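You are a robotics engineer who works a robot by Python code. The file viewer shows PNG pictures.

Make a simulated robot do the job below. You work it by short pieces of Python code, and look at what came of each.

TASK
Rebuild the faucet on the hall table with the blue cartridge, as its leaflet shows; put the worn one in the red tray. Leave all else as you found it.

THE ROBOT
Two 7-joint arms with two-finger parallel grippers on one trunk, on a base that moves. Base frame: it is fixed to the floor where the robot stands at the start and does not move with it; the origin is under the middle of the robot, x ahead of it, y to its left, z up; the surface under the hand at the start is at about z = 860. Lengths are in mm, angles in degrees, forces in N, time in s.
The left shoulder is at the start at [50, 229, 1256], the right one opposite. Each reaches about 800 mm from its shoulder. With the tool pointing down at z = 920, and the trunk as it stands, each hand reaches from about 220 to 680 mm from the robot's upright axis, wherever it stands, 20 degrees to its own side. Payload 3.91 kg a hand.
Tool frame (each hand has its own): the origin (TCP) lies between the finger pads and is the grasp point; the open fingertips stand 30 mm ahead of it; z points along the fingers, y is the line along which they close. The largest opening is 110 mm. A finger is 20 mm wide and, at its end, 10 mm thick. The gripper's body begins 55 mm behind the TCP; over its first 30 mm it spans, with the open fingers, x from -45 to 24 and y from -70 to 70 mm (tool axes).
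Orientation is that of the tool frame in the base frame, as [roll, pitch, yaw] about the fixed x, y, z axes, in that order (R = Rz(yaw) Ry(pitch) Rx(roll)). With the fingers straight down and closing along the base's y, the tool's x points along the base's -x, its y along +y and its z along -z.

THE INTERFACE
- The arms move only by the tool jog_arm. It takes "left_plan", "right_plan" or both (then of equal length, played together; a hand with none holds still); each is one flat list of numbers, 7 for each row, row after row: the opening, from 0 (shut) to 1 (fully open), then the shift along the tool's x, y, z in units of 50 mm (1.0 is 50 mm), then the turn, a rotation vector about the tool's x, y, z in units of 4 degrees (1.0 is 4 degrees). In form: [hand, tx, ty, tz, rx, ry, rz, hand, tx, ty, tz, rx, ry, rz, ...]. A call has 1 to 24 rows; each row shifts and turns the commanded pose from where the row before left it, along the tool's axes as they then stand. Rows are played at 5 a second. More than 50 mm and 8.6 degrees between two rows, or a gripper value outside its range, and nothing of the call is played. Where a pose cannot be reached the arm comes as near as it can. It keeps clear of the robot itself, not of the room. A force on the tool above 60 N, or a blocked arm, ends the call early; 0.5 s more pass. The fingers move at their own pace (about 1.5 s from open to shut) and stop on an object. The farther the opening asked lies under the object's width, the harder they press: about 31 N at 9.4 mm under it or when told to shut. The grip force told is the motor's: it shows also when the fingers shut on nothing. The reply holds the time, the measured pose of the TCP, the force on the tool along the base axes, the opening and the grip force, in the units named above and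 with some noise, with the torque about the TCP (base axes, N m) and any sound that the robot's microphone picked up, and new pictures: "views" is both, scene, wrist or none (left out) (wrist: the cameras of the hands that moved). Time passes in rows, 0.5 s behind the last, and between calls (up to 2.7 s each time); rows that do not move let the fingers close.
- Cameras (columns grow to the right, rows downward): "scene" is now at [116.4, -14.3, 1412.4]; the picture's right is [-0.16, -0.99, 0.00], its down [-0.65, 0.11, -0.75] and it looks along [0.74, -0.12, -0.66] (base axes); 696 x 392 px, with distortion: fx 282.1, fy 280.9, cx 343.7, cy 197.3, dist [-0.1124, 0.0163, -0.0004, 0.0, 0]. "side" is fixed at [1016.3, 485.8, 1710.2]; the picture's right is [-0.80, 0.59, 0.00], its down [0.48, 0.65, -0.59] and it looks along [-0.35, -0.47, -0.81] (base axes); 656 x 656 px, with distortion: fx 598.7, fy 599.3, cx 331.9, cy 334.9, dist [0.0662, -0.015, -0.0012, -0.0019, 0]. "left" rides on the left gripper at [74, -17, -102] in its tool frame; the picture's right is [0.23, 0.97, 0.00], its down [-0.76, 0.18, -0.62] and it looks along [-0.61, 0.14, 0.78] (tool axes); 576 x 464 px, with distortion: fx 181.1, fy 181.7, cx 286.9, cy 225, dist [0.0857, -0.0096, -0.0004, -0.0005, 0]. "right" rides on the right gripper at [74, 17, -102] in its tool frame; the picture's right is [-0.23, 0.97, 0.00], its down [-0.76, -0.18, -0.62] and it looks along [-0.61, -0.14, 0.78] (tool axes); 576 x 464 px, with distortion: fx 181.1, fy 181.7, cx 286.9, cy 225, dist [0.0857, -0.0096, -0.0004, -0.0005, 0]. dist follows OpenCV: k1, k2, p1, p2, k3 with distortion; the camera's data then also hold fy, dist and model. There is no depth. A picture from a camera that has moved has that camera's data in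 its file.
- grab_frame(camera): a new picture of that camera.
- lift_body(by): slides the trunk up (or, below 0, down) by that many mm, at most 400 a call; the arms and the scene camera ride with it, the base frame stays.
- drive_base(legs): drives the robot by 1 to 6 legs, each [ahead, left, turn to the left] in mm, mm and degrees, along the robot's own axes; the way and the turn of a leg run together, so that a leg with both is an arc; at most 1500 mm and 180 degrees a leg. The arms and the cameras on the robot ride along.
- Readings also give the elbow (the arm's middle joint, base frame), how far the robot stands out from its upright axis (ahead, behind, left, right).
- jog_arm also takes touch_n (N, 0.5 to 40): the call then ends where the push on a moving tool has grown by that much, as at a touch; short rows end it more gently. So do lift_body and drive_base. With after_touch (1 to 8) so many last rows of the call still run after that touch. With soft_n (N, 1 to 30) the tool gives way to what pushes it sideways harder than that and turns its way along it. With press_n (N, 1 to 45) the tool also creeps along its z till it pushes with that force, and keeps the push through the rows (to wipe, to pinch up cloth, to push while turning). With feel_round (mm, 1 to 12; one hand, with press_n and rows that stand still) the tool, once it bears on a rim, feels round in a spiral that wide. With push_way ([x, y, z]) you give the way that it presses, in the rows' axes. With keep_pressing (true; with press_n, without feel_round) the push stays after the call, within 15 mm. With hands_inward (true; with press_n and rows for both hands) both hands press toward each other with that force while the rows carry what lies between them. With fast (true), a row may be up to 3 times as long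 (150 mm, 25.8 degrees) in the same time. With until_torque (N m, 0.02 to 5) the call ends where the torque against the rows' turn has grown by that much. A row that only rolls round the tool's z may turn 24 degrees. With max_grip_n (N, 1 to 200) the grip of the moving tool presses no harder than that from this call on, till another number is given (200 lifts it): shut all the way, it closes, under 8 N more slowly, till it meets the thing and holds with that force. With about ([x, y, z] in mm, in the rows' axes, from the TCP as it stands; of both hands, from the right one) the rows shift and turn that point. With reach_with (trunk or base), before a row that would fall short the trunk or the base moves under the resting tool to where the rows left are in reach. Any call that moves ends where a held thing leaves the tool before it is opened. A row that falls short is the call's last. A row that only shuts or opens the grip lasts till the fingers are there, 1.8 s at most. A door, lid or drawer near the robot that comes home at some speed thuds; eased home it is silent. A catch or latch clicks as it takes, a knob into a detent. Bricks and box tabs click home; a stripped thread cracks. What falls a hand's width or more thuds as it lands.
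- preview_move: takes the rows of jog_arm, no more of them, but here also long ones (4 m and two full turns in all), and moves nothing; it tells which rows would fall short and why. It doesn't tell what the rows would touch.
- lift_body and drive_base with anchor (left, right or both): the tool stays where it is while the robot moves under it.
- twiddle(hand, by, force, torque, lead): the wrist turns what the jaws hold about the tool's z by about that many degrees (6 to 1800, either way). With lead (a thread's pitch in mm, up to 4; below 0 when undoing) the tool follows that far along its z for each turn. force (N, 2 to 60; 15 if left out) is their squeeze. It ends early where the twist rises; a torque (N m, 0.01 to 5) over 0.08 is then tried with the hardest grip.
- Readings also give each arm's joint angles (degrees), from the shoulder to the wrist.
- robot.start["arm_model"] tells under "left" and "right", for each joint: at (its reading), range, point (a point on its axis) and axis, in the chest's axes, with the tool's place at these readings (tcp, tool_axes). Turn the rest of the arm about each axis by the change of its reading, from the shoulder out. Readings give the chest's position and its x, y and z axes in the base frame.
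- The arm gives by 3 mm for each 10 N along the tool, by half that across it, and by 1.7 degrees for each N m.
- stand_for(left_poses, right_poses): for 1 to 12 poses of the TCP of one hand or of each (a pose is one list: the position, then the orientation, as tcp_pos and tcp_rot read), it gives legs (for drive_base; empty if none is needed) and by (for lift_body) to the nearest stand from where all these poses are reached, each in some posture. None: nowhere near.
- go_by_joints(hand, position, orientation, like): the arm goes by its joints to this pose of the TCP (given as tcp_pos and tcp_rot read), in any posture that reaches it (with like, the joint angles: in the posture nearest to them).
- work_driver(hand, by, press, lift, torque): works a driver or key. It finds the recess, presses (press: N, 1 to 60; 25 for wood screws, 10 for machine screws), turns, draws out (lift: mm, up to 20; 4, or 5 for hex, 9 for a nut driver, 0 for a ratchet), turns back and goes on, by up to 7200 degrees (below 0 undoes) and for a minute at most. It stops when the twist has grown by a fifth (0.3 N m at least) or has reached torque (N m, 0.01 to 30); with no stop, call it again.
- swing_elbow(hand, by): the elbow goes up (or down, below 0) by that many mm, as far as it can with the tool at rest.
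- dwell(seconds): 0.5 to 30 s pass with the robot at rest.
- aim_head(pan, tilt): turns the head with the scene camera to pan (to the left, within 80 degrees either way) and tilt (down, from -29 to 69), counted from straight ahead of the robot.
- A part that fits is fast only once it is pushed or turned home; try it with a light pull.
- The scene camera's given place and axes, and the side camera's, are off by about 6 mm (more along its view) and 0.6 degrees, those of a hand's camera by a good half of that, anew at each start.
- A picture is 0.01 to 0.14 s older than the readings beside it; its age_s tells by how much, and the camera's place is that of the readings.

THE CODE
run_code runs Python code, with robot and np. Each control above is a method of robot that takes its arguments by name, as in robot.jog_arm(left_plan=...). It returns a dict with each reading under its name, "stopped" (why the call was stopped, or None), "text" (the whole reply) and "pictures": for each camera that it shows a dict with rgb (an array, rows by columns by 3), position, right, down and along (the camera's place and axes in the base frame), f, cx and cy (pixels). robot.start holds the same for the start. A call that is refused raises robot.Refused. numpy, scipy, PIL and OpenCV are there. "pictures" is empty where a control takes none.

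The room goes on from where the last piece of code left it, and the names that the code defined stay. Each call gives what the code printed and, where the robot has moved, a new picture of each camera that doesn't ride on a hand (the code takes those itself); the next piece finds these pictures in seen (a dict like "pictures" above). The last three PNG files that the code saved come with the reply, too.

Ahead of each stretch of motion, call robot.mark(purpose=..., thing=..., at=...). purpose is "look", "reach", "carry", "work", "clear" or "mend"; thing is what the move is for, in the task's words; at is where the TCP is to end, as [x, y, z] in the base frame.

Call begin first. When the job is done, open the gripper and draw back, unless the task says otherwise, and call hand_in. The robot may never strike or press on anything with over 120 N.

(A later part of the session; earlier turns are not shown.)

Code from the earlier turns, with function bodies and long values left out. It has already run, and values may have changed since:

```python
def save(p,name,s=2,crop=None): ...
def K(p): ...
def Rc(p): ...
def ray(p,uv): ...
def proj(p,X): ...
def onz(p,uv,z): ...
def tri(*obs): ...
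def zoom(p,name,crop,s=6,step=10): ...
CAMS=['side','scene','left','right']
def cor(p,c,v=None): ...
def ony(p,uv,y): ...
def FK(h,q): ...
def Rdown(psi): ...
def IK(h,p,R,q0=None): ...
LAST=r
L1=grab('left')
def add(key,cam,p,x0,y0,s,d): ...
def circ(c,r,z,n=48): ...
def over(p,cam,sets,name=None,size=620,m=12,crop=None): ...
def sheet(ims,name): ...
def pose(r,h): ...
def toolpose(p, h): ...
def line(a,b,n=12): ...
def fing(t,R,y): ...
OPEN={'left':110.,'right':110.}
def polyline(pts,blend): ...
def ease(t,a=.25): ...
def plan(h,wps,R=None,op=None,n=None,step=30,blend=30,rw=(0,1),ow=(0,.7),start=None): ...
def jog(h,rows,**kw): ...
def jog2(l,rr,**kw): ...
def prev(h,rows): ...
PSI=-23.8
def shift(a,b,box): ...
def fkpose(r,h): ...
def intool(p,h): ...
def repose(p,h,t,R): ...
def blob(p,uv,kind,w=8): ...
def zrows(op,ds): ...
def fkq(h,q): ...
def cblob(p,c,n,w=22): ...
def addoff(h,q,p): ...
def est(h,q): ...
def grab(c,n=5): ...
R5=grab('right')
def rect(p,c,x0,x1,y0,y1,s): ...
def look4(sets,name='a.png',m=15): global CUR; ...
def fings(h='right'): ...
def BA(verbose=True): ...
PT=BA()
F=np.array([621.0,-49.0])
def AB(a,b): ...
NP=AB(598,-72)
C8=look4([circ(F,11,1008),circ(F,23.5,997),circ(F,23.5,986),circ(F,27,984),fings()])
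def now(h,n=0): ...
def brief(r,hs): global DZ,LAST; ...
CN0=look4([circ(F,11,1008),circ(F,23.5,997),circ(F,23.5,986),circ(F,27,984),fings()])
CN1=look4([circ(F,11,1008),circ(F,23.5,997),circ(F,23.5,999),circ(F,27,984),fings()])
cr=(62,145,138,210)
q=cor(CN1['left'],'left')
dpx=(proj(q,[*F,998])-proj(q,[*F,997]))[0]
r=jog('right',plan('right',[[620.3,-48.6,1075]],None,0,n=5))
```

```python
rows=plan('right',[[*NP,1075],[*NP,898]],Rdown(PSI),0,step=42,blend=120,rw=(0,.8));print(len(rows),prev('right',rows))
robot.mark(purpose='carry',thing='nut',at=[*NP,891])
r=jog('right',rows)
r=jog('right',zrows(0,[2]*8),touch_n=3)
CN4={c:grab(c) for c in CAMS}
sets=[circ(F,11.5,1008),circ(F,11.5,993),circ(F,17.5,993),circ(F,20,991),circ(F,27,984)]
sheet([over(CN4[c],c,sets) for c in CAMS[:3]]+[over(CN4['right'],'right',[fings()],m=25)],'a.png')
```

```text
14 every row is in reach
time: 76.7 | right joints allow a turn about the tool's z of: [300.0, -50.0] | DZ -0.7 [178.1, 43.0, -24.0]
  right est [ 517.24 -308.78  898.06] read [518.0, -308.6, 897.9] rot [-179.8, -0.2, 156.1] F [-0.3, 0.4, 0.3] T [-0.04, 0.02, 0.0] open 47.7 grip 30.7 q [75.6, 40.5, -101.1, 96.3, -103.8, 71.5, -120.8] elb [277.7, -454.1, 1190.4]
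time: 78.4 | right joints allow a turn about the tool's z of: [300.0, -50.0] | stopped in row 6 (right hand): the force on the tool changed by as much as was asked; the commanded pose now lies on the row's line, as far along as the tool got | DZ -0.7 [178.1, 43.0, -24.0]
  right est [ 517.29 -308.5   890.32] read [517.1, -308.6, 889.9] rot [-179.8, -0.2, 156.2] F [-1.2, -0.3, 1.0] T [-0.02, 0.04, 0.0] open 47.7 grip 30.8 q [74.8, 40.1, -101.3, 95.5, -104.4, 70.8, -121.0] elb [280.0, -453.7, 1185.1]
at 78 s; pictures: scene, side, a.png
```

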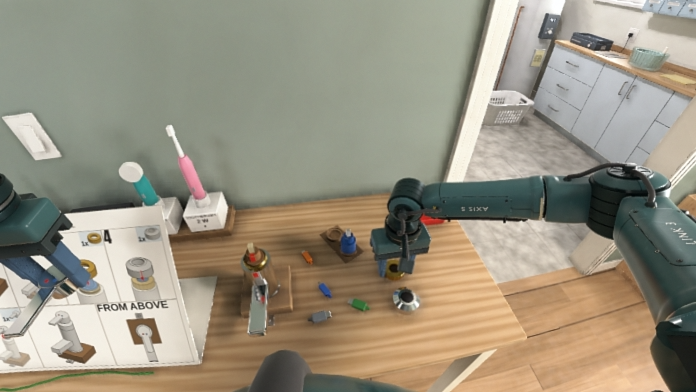

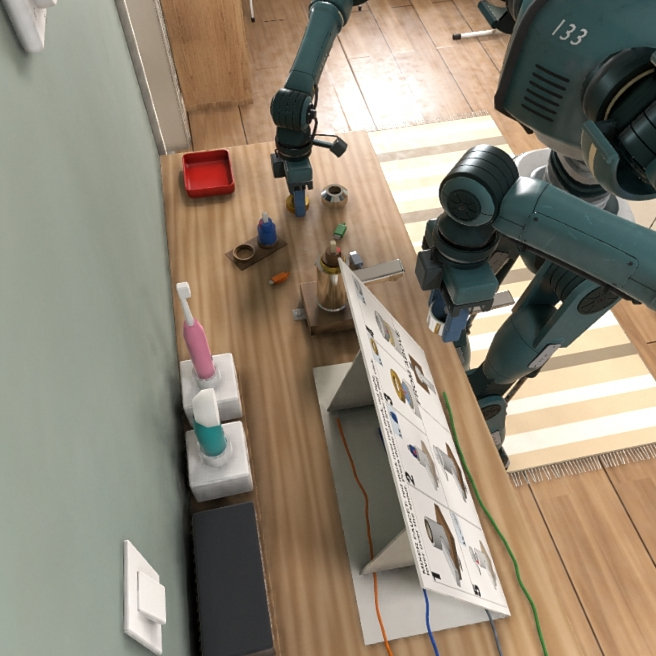

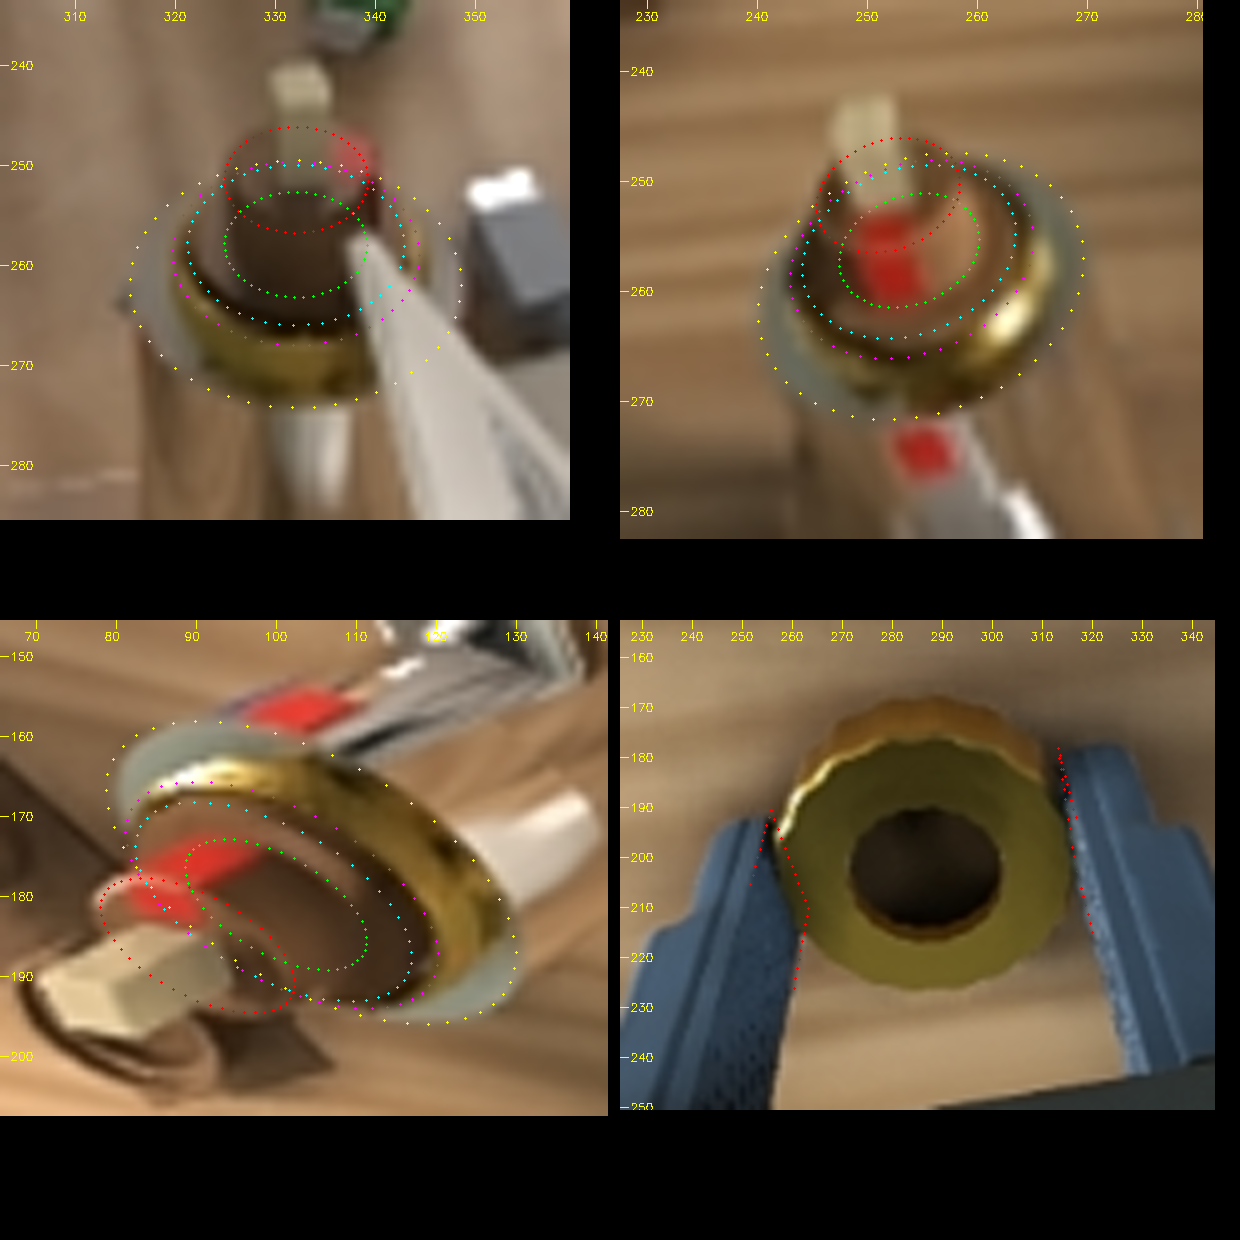

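```python
NUT_P=now('right')[0]
robot.mark(purpose='clear',thing='nut',at=NUT_P.tolist())
r=jog('right',zrows(66,[0]));RN5=grab('right')
rows=plan('right',[[*NUT_P[:2],1095],[*F,1095],[*F,1034]],Rdown(PSI),42,step=42,blend=[110,35],ow=(.3,.8));print(len(rows),prev('right',rows))
robot.mark(purpose='reach',thing='worn cartridge',at=[*F,1027])
r=jog('right',rows)
r=jog('right',plan('right',[[621.2,-48.7,1026.8]],Rdown(PSI),30,n=2,ow=(0,1)))
CC0=look4([circ(F,11.5,1008),circ(F,17.5,994),circ(F,27,984),fings()])
```

```text
time: 79.1 | left_mean force: [-0.26, -0.26, -1.25] | right_mean force: [0.18, 0.03, -0.11] | right joints allow a turn about the tool's z of: [300.0, -50.0] | DZ -0.7 [178.1, 43.0, -24.0]
  right est [ 517.22 -308.4   890.15] read [517.1, -308.6, 889.8] rot [-179.8, -0.2, 156.1] F [-1.4, -0.7, -0.3] T [0.0, 0.01, 0.0] open 65.5 grip 0.0 q [74.8, 40.1, -101.3, 95.5, -104.4, 70.8, -121.0] elb [280.0, -453.7, 1185.1]
16 every row is in reach
time: 82.7 | right joints allow a turn about the tool's z of: [270.0, -70.0] | DZ 0.2 [178.1, 43.0, -24.0]
  right est [ 621.06  -50.04 1035.46] read [620.7, -50.6, 1036.3] rot [180.0, 0.3, 156.3] F [-0.2, 1.0, -0.4] T [0.03, -0.01, 0.01] open 41.3 grip 0.0 q [88.5, -2.7, -93.7, 75.4, -90.8, 85.9, -101.8] elb [432.6, -279.3, 1248.0]
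time: 83.3 | right joints allow a turn about the tool's z of: [270.0, -70.0] | DZ 0.2 [178.1, 43.0, -24.0]
  right est [ 619.71  -49.28 1027.35] read [618.9, -49.2, 1028.5] rot [179.8, -0.2, 156.1] F [-0.3, 0.4, 0.9] T [0.04, 0.01, 0.01] open 30.4 grip 0.0 q [87.6, -2.8, -94.1, 75.1, -91.0, 85.4, -102.0] elb [428.0, -281.5, 1242.8]
at 83 s; pictures: scene, side, a.png
```

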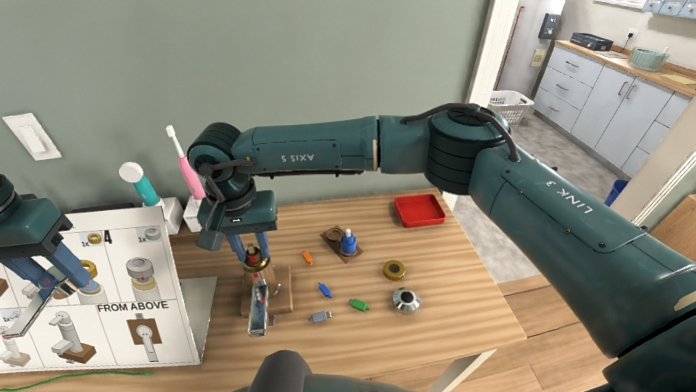

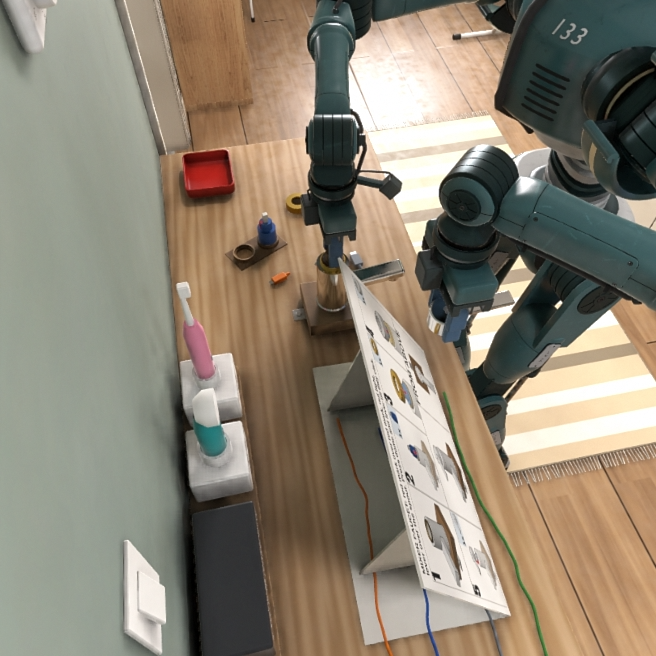

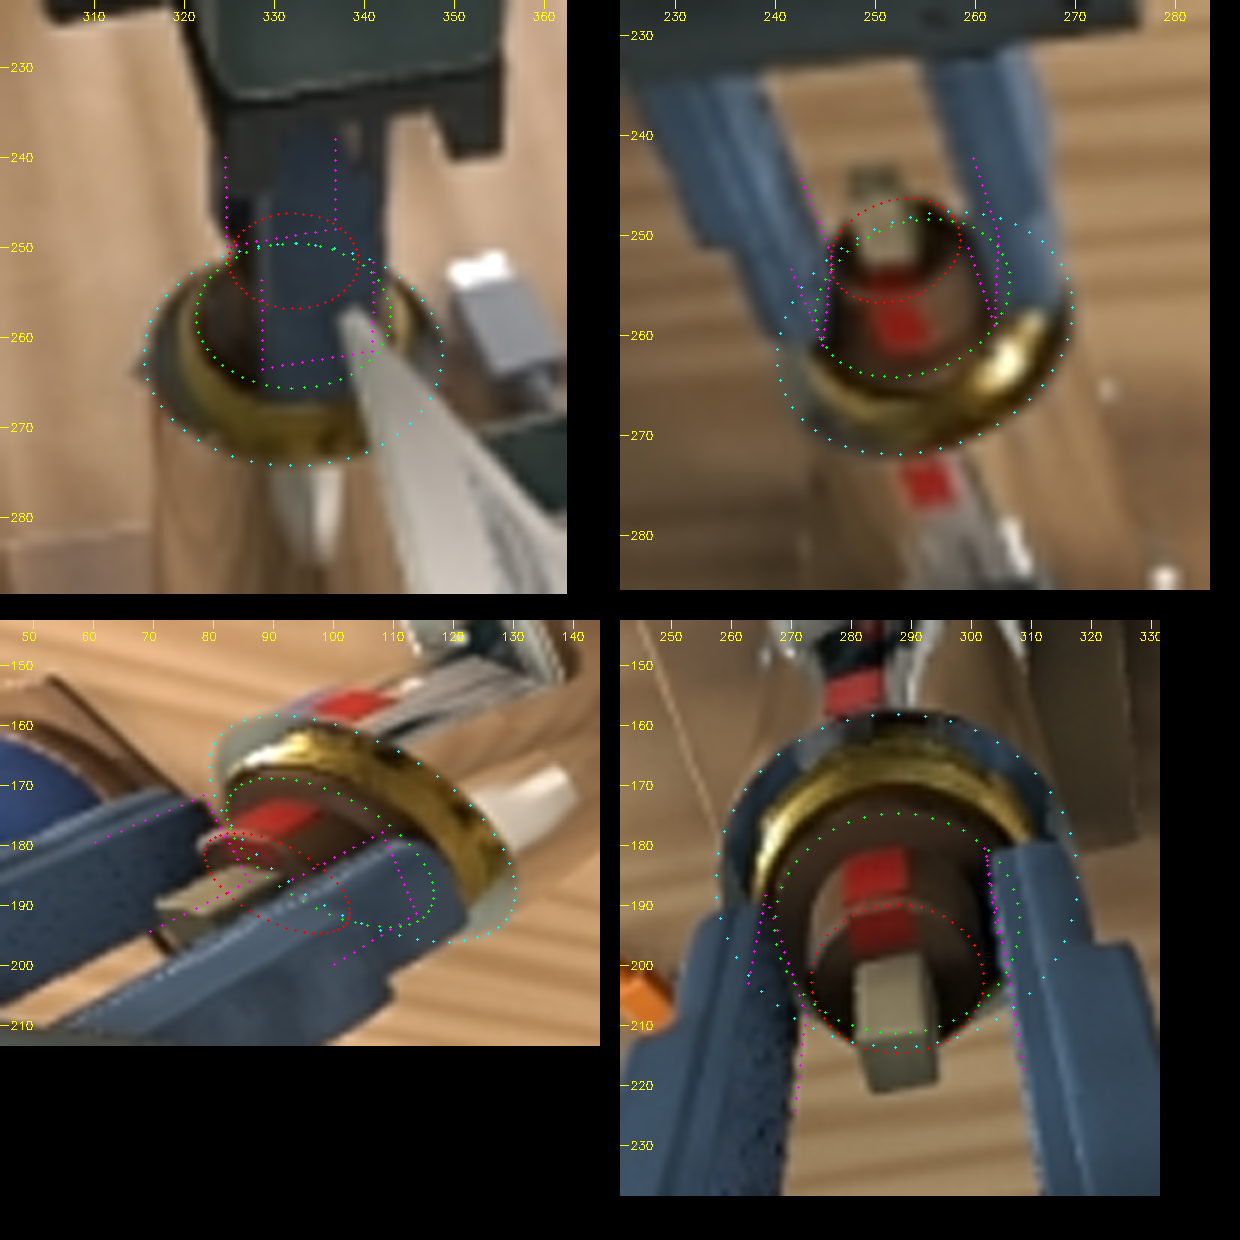

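```python
robot.mark(purpose='reach',thing='worn cartridge',at=[*F,1026.5])
r=jog('right',[[0,-.8/50,.5/50,.8/50,0,0,0]]+zrows(0,[0]));CART_P=now('right');CC1={c:grab(c) for c in CAMS}
if abs(r['right_opening']-23)<3:
    robot.mark(purpose='work',thing='worn cartridge',at=[*F,1088])
    r=jog('right',zrows(0,[-2,-4,-6,-9,-12,-16,-13]))
    CC2=look4([circ(F,17.5,991),circ(F,27,984),fings()],m=25)
```

```text
time: 83.9 | right joints allow a turn about the tool's z of: [270.0, -70.0] | DZ 0.3 [178.1, 43.0, -24.0]
  right est [ 621.14  -48.65 1026.78] read [621.0, -48.9, 1027.4] rot [179.9, -0.4, 156.4] F [0.1, 0.3, 2.1] T [0.02, 0.01, 0.01] open 22.6 grip 31.2 q [87.5, -3.1, -94.1, 74.5, -91.0, 85.4, -102.6] elb [429.9, -280.2, 1243.0]
time: 85.7 | right joints allow a turn about the tool's z of: [290.0, -70.0] | DZ 0.2 [178.1, 43.0, -24.0]
  right est [ 620.9   -47.26 1088.11] read [621.5, -47.9, 1088.3] rot [179.9, -0.3, 156.4] F [0.5, -0.6, 0.1] T [0.02, 0.01, -0.01] open 22.6 grip 31.5 q [93.1, -3.1, -89.7, 74.8, -86.7, 90.8, -102.4] elb [429.4, -276.5, 1273.3]
at 86 s; pictures: scene, side, a.png
```

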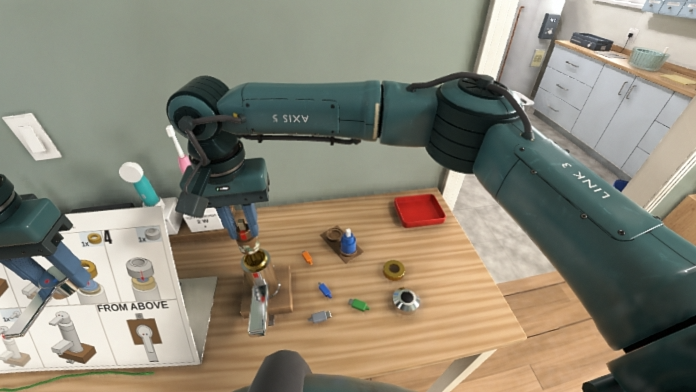

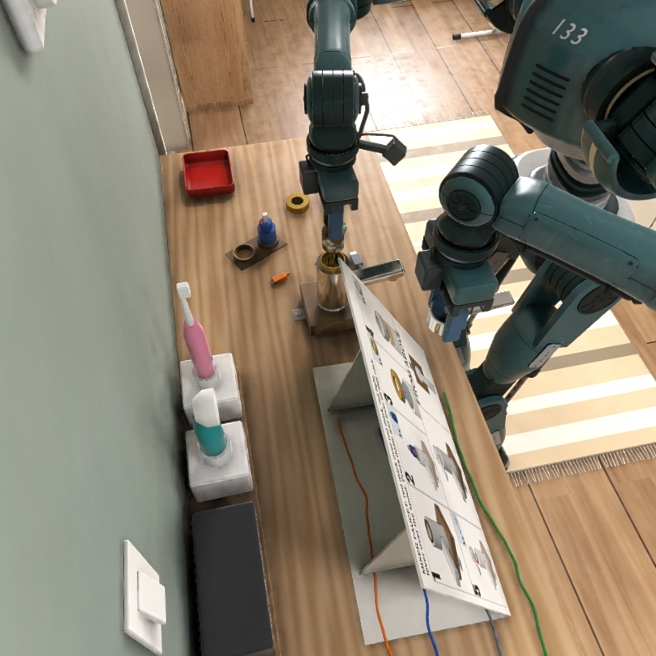

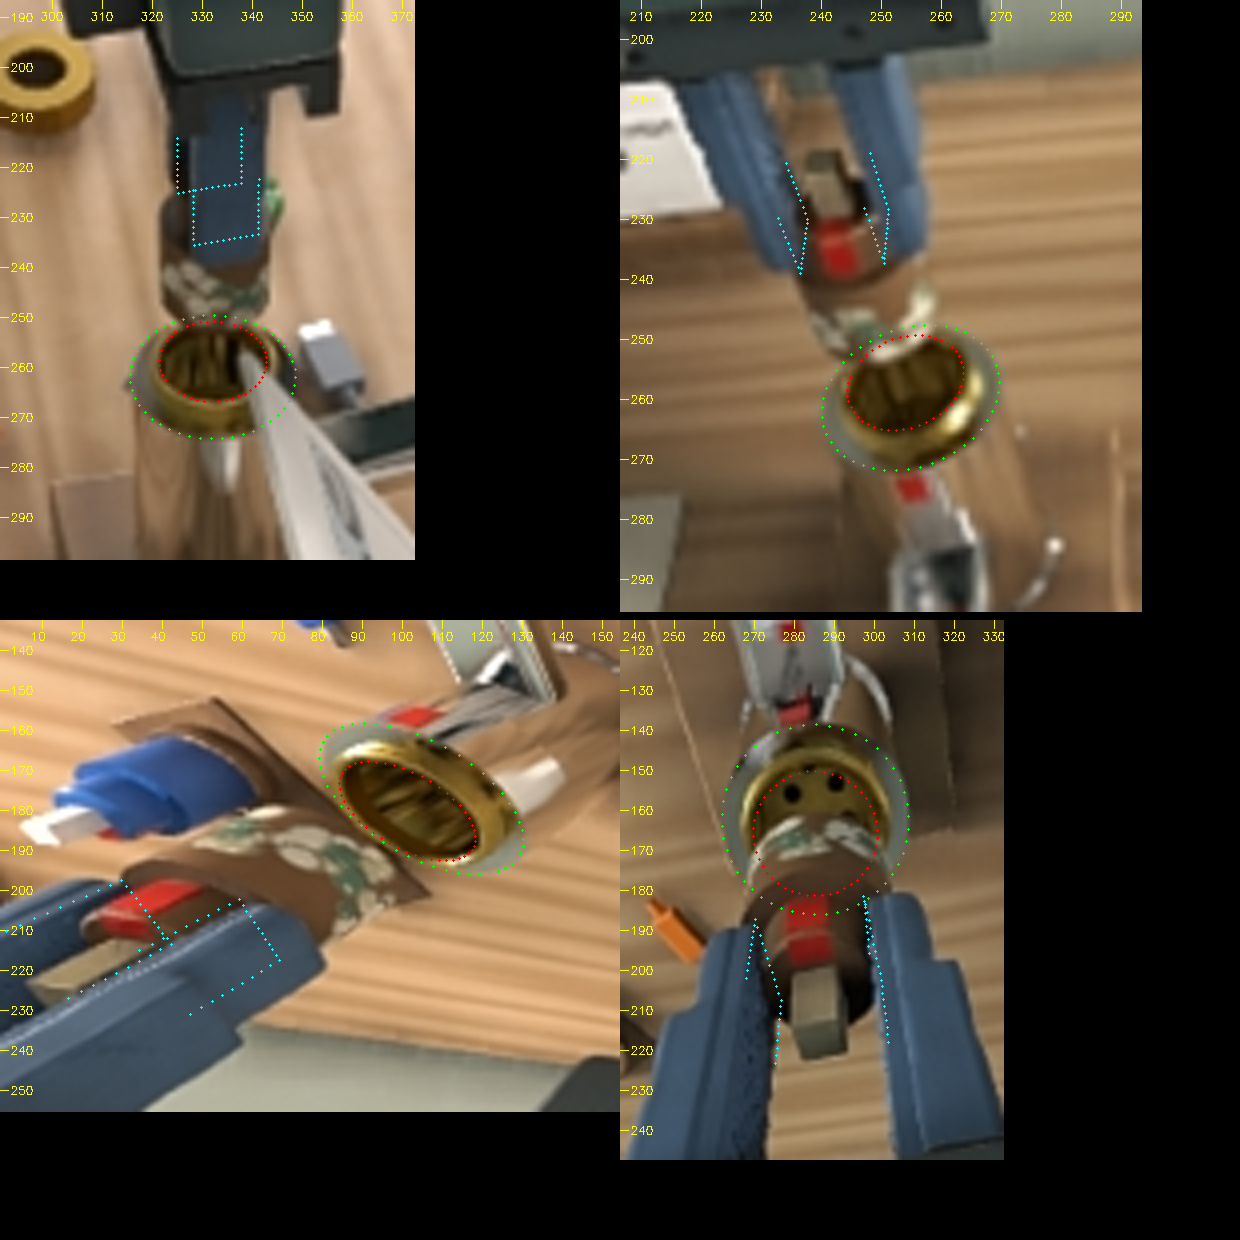

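```python
Sc=cor(CC2['side'],'side');Hc=cor(CC2['scene'],'scene')
for z in(880,890):
    print(z,np.mean([onz(Sc,uv,z) for uv in [(182,153),(230,148),(235,186),(184,193)]],0),np.mean([onz(Hc,uv,z) for uv in [(393,197),(434,193),(447,217),(402,222)]],0))
t,R=now('right');BC=PT['stem'][:2]
sets=[circ(t,17.5,t[2]-33),circ(t,17.5,t[2]-63),circ(t,17.5,t[2]-70)]
sb=[circ(BC,5,931),circ(BC,11.5,913),circ(BC,17.5,899),circ(BC,17.5,868)]
sheet([over(CC2['left'],'left',sets),over(CC2['scene'],'scene',sets),zoom(CC2['side'],None,(178,142,240,204),10),zoom(CC2['scene'],None,(390,180,452,242),10)],'a.png')
sheet([over(CC2['side'],'side',sb,m=5),over(CC2['left'],'left',sb,m=5),over(R5,'right',sb,m=5),over(L1,'left',sb,m=5)],'b.png')
```

```text
880 [ 621.54 -487.37  880.  ] [ 624.11 -490.26  880.  ]
890 [ 626.31 -475.65  890.  ] [ 617.64 -481.4   890.  ]
at 86 s; pictures: a.png, b.png
```

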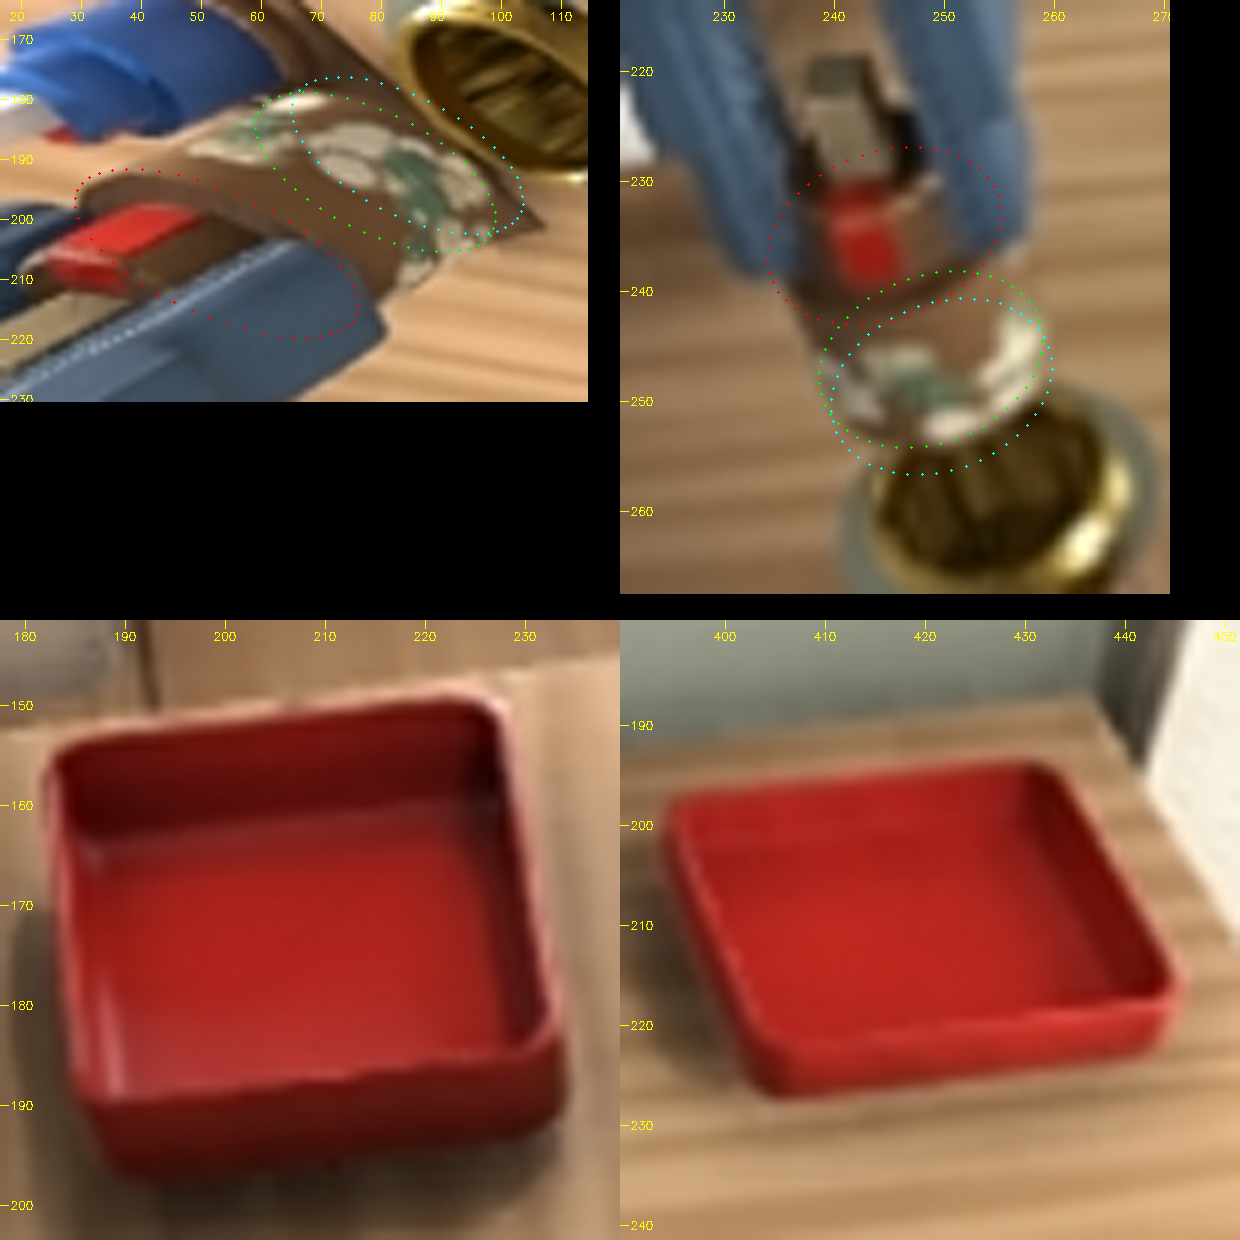

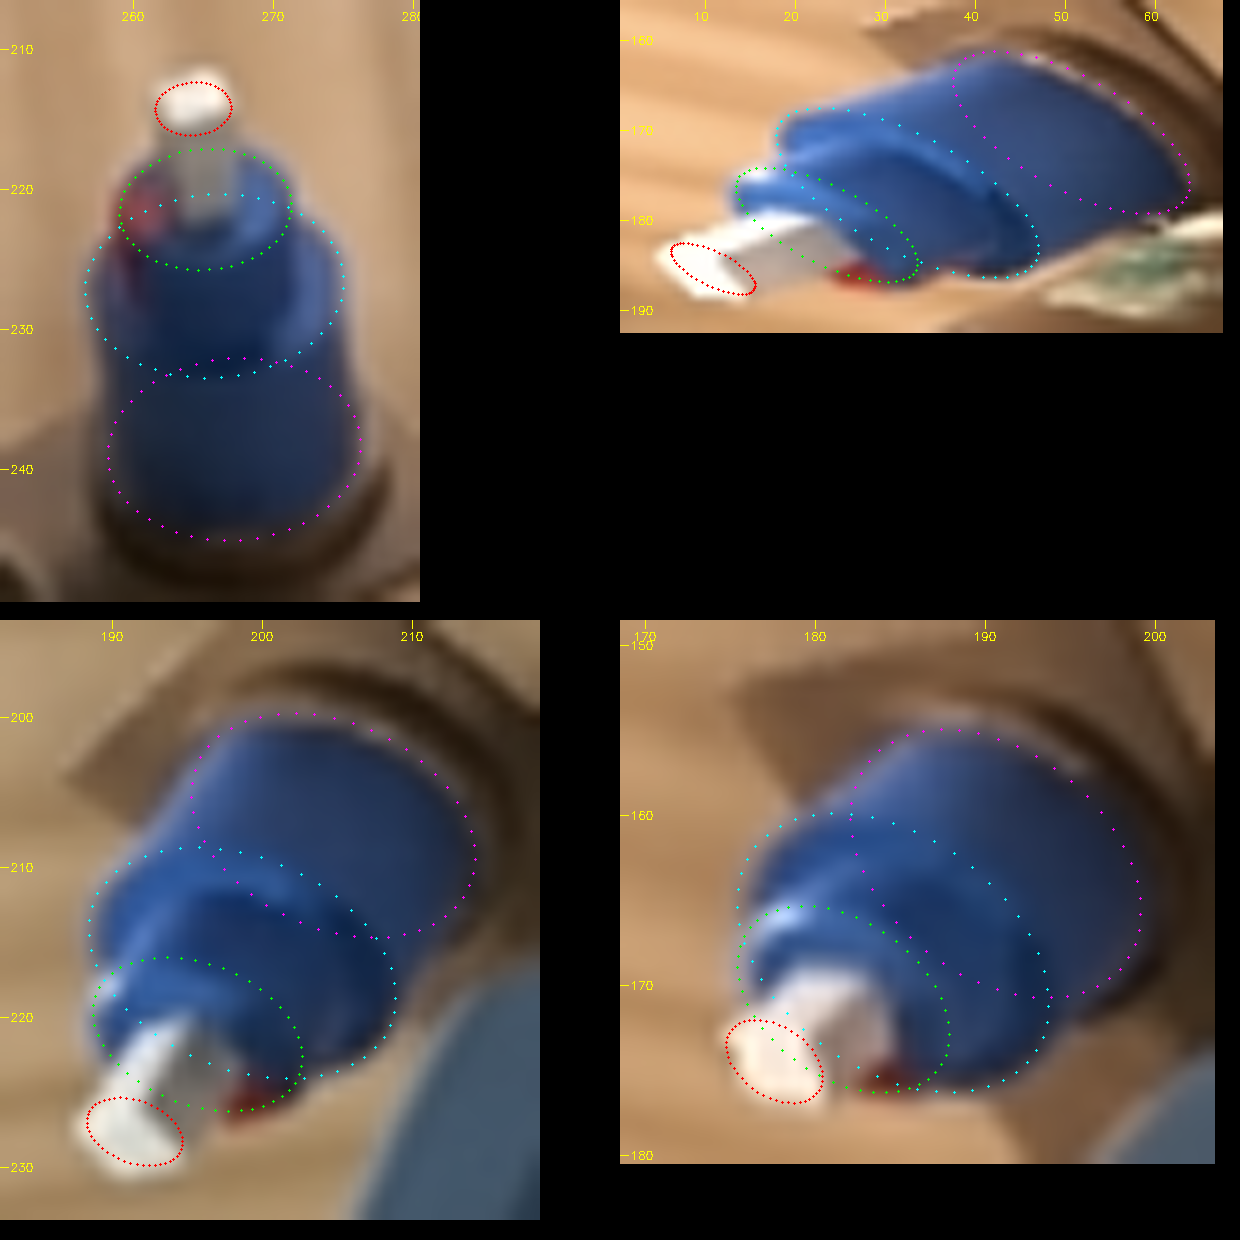

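```python
m=onz(Sc,(260.7,221.6),913)[:2]-onz(Sc,(265.0,221.3),913)[:2];print('mark dir',np.degrees(np.arctan2(m[1],m[0])))
print('back edge a',[onz(Sc,uv,859)[:2]@[.9135,-.4067] for uv in[(160,156),(166,240),(172,320)]],[onz(Hc,uv,859)[:2]@[.9135,-.4067] for uv in[(436,187.5),(390,192.5)]])
TP=AB(759,-186);print(TP)
rows=plan('right',[[*AB(640,-10),1088],[*TP,1040],[*TP,940]],Rdown(-110),0,n=16,blend=[100,60],rw=(0.05,.8));print(len(rows),prev('right',rows))
robot.mark(purpose='carry',thing='worn cartridge',at=[*TP,928])
r=jog('right',rows)
r=jog('right',zrows(0,[2.5]*10),touch_n=3)
CT={c:grab(c) for c in CAMS};sheet([over(CT[c],c,[circ(TP,70,880),fings()]) for c in('side','right')],'a.png')
```

```text
mark dir -30.09093699693143
back edge a [np.float64(863.8097883577451), np.float64(867.0694574943361), np.float64(868.4533671243593)] [np.float64(861.0928830983204), np.float64(862.0370633497844)]
[ 617.7 -478.6]
16 every row is in reach
time: 89.3 | right joints allow a turn about the tool's z of: [250.0, -90.0] | DZ -1.2 [178.1, 43.0, -24.0]
  right est [ 619.2  -480.5   939.13] read [618.9, -480.3, 939.2] rot [-180.0, 0.3, 70.2] F [0.2, -0.2, -0.6] T [0.02, -0.02, -0.05] open 22.6 grip 31.1 q [79.0, 28.4, -94.1, 43.8, -90.2, 76.6, -78.3] elb [334.2, -418.4, 1199.6]
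time: 91.0 | right joints allow a turn about the tool's z of: [250.0, -90.0] | stopped in row 6 (right hand): the force on the tool changed by as much as was asked; the commanded pose now lies on the row's line, as far along as the tool got | DZ -1.2 [178.1, 43.0, -24.0]
  right est [ 618.88 -480.07  931.43] read [618.8, -480.0, 931.8] rot [-180.0, 0.3, 70.2] F [0.3, -0.5, 0.1] T [0.02, 0.02, -0.02] open 22.6 grip 31.3 q [78.2, 27.9, -94.1, 42.9, -90.3, 75.9, -78.6] elb [332.9, -415.2, 1193.2]
at 91 s; pictures: scene, side, a.png
```

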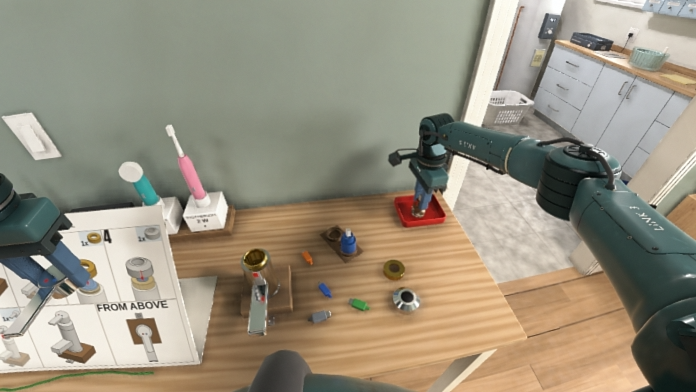

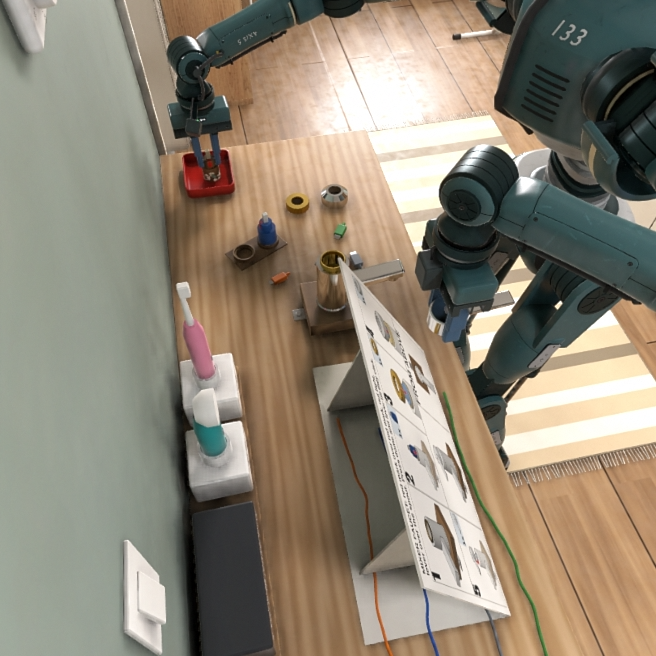

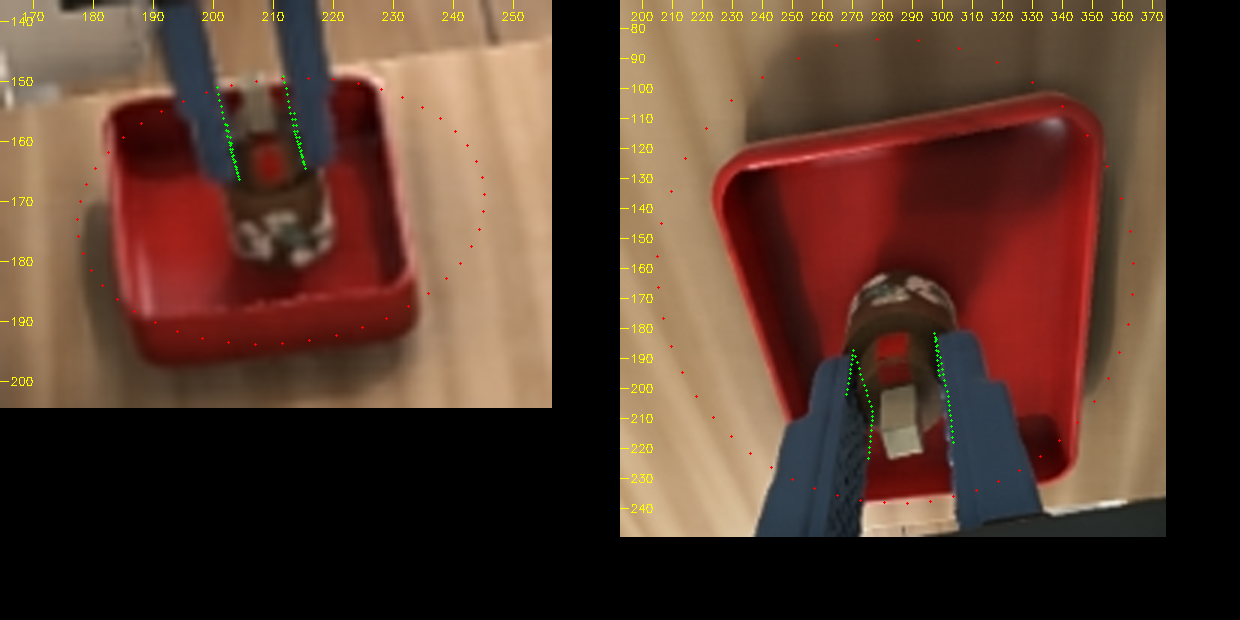

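```python
robot.mark(purpose='clear',thing='worn cartridge',at=now('right')[0].tolist())
r=jog('right',zrows(30,[0])+zrows(42,[0])+zrows(54,[0]))
CT2={c:grab(c) for c in CAMS};sheet([over(CT2[c],c,[circ(TP,70,880),fings()]) for c in('side','right')],'a.png')
def cartmodel(c,ztop,ang):
    d=np.array([np.cos(np.radians(ang)),np.sin(np.radians(ang)),0]);e=np.array([-d[1],d[0],0]);o=np.array([c[0],c[1],ztop]);z=np.array([0,0,1.])
    loop=lambda P:np.vstack([line(P[i],P[(i+1)%len(P)],7) for i in range(len(P))])
    sq=lambda h:[o+z*h+4.5*(a*d+b*e) for a,b in[(1,1),(1,-1),(-1,-1),(-1,1)]]
    return [loop(sq(0)),loop(sq(-18)),loop([o-18*z+a*d+b*e for a,b in[(4.5,4.2),(11.5,4.2),(11.5,-4.2),(4.5,-4.2)]]),circ(c,11.5,ztop-18)]
sheet([over(CC0['right'],'right',cartmodel(F,1026,156.2),m=5),over(CN4['side'],'side',cartmodel(F,1026,156.2),m=5),over(CT2['side'],'side',cartmodel(BC,931.3,-30),m=5),over(CC0['right'],'right',cartmodel(BC,931.3,-30),m=5)],'b.png')
```

```text
time: 92.3 | left_mean force: [0.03, -0.03, -1.3] | right_mean force: [0.23, 0.3, 0.05] | right joints allow a turn about the tool's z of: [250.0, -90.0] | DZ -1.2 [178.1, 43.0, -24.0]
  right est [ 618.81 -480.15  931.45] read [618.8, -480.2, 931.6] rot [-180.0, 0.3, 70.2] F [0.7, 0.1, 0.4] T [0.01, 0.02, 0.0] open 53.7 grip 0.1 q [78.2, 27.9, -94.1, 42.9, -90.3, 75.9, -78.6] elb [332.9, -415.2, 1193.2]
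at 92 s; pictures: scene, side, a.png, b.png
```

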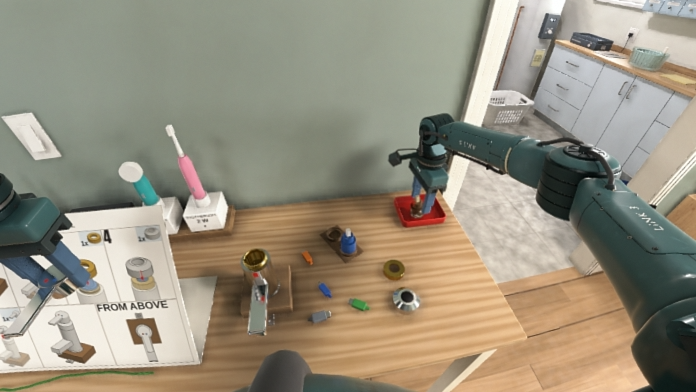

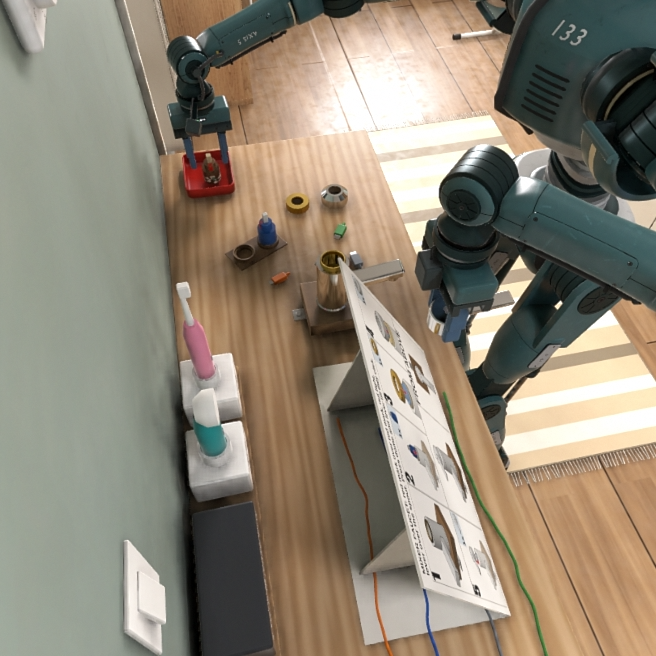

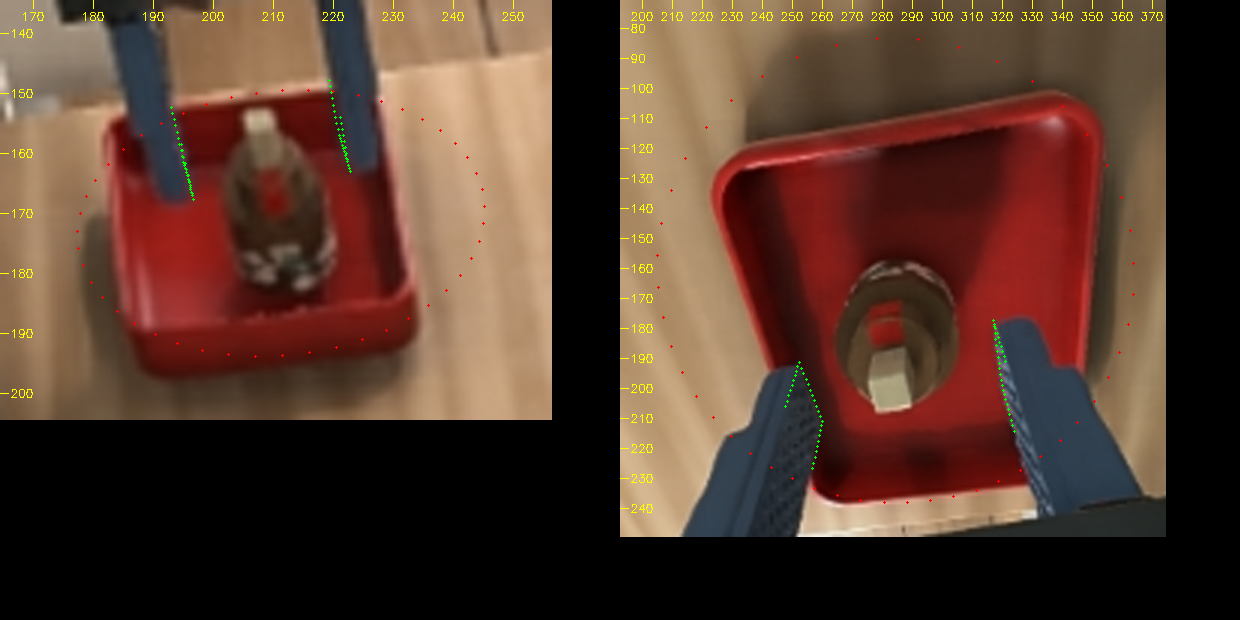

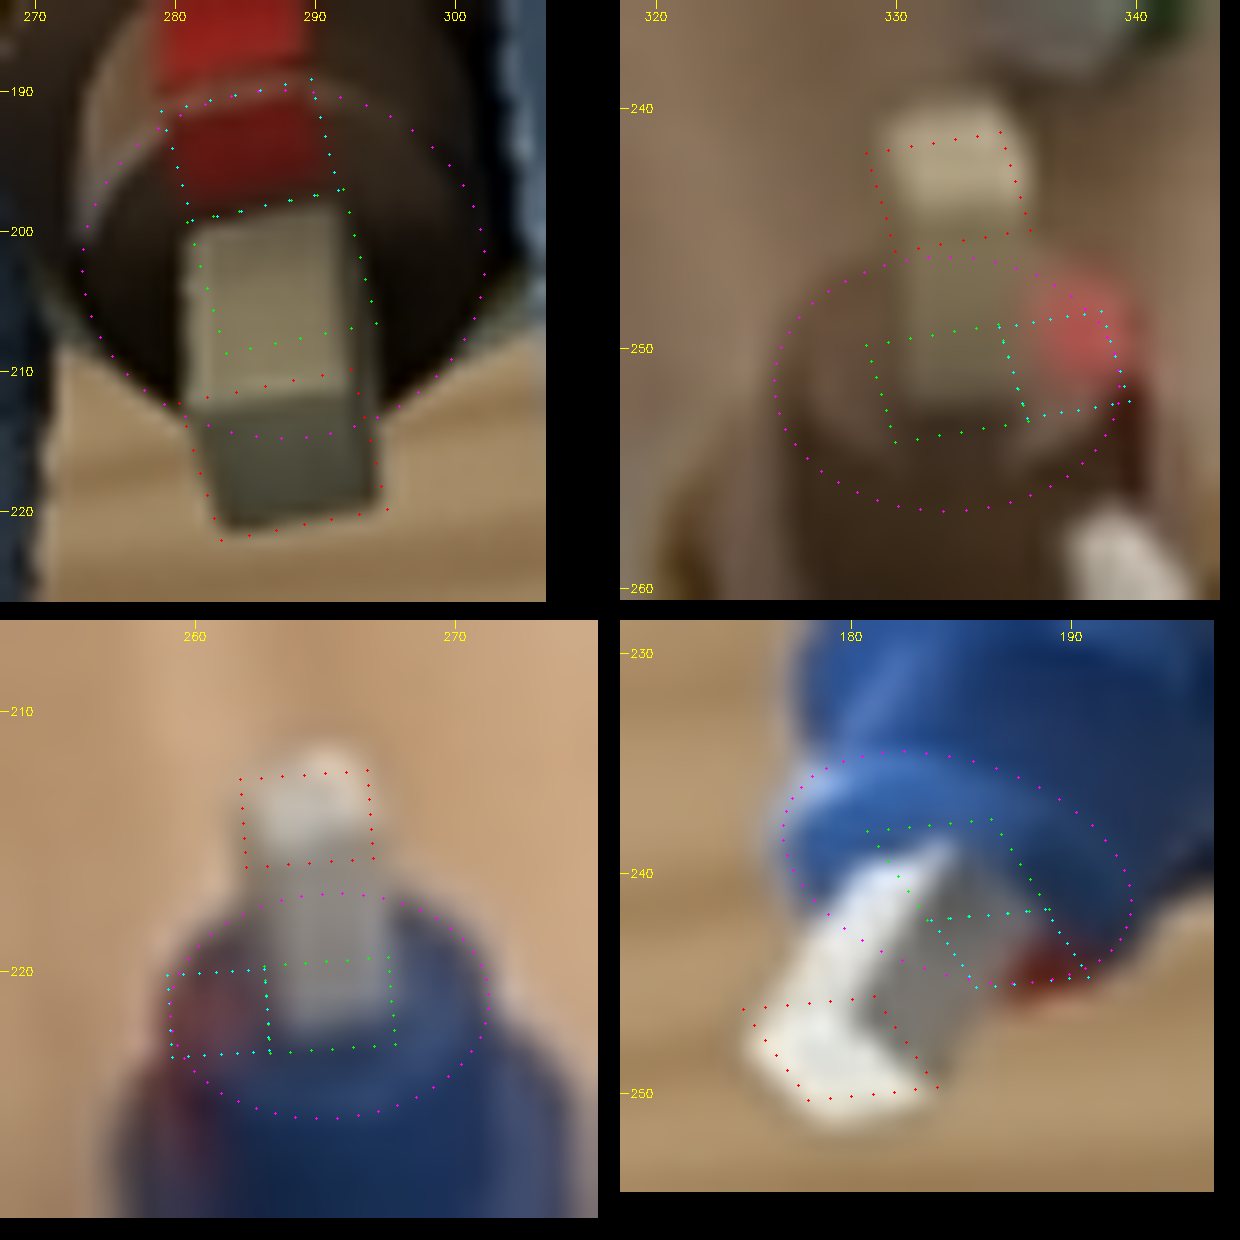

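```python
t,R=now('right')
rows=plan('right',[[*t[:2],1000],[*BC,1000],[*BC,945]],Rdown(-198),44,n=16,blend=[35,35],rw=(.2,.93),ow=(.4,.8));print(len(rows),np.abs(np.array(rows)[:,6]).max()*4,prev('right',rows))
robot.mark(purpose='reach',thing='blue cartridge',at=[*BC,932])
r=jog('right',rows)
CB0={c:grab(c) for c in CAMS}
over(CB0['right'],'right',cartmodel(BC,931.3,-18)+[circ(BC,17.5,899)],name='a.png',size=1000,m=6);
```

```text
16 8.38402379397692 every row is in reach
time: 96.0 | right joints allow a turn about the tool's z of: [120.0, -220.0] | DZ -1.2 [178.1, 43.0, -24.0]
  right est [ 624.72 -257.34  945.98] read [624.7, -259.2, 947.2] rot [-179.9, 0.0, -18.1] F [-0.4, -0.2, 0.0] T [-0.03, -0.03, -0.03] open 43.5 grip 0.1 q [79.2, 20.9, -95.0, 74.3, -97.5, 78.7, 48.7] elb [362.8, -386.5, 1197.9]
a.png (261, 161, 312, 217) 17
at 96 s; pictures: scene, side, a.png
```

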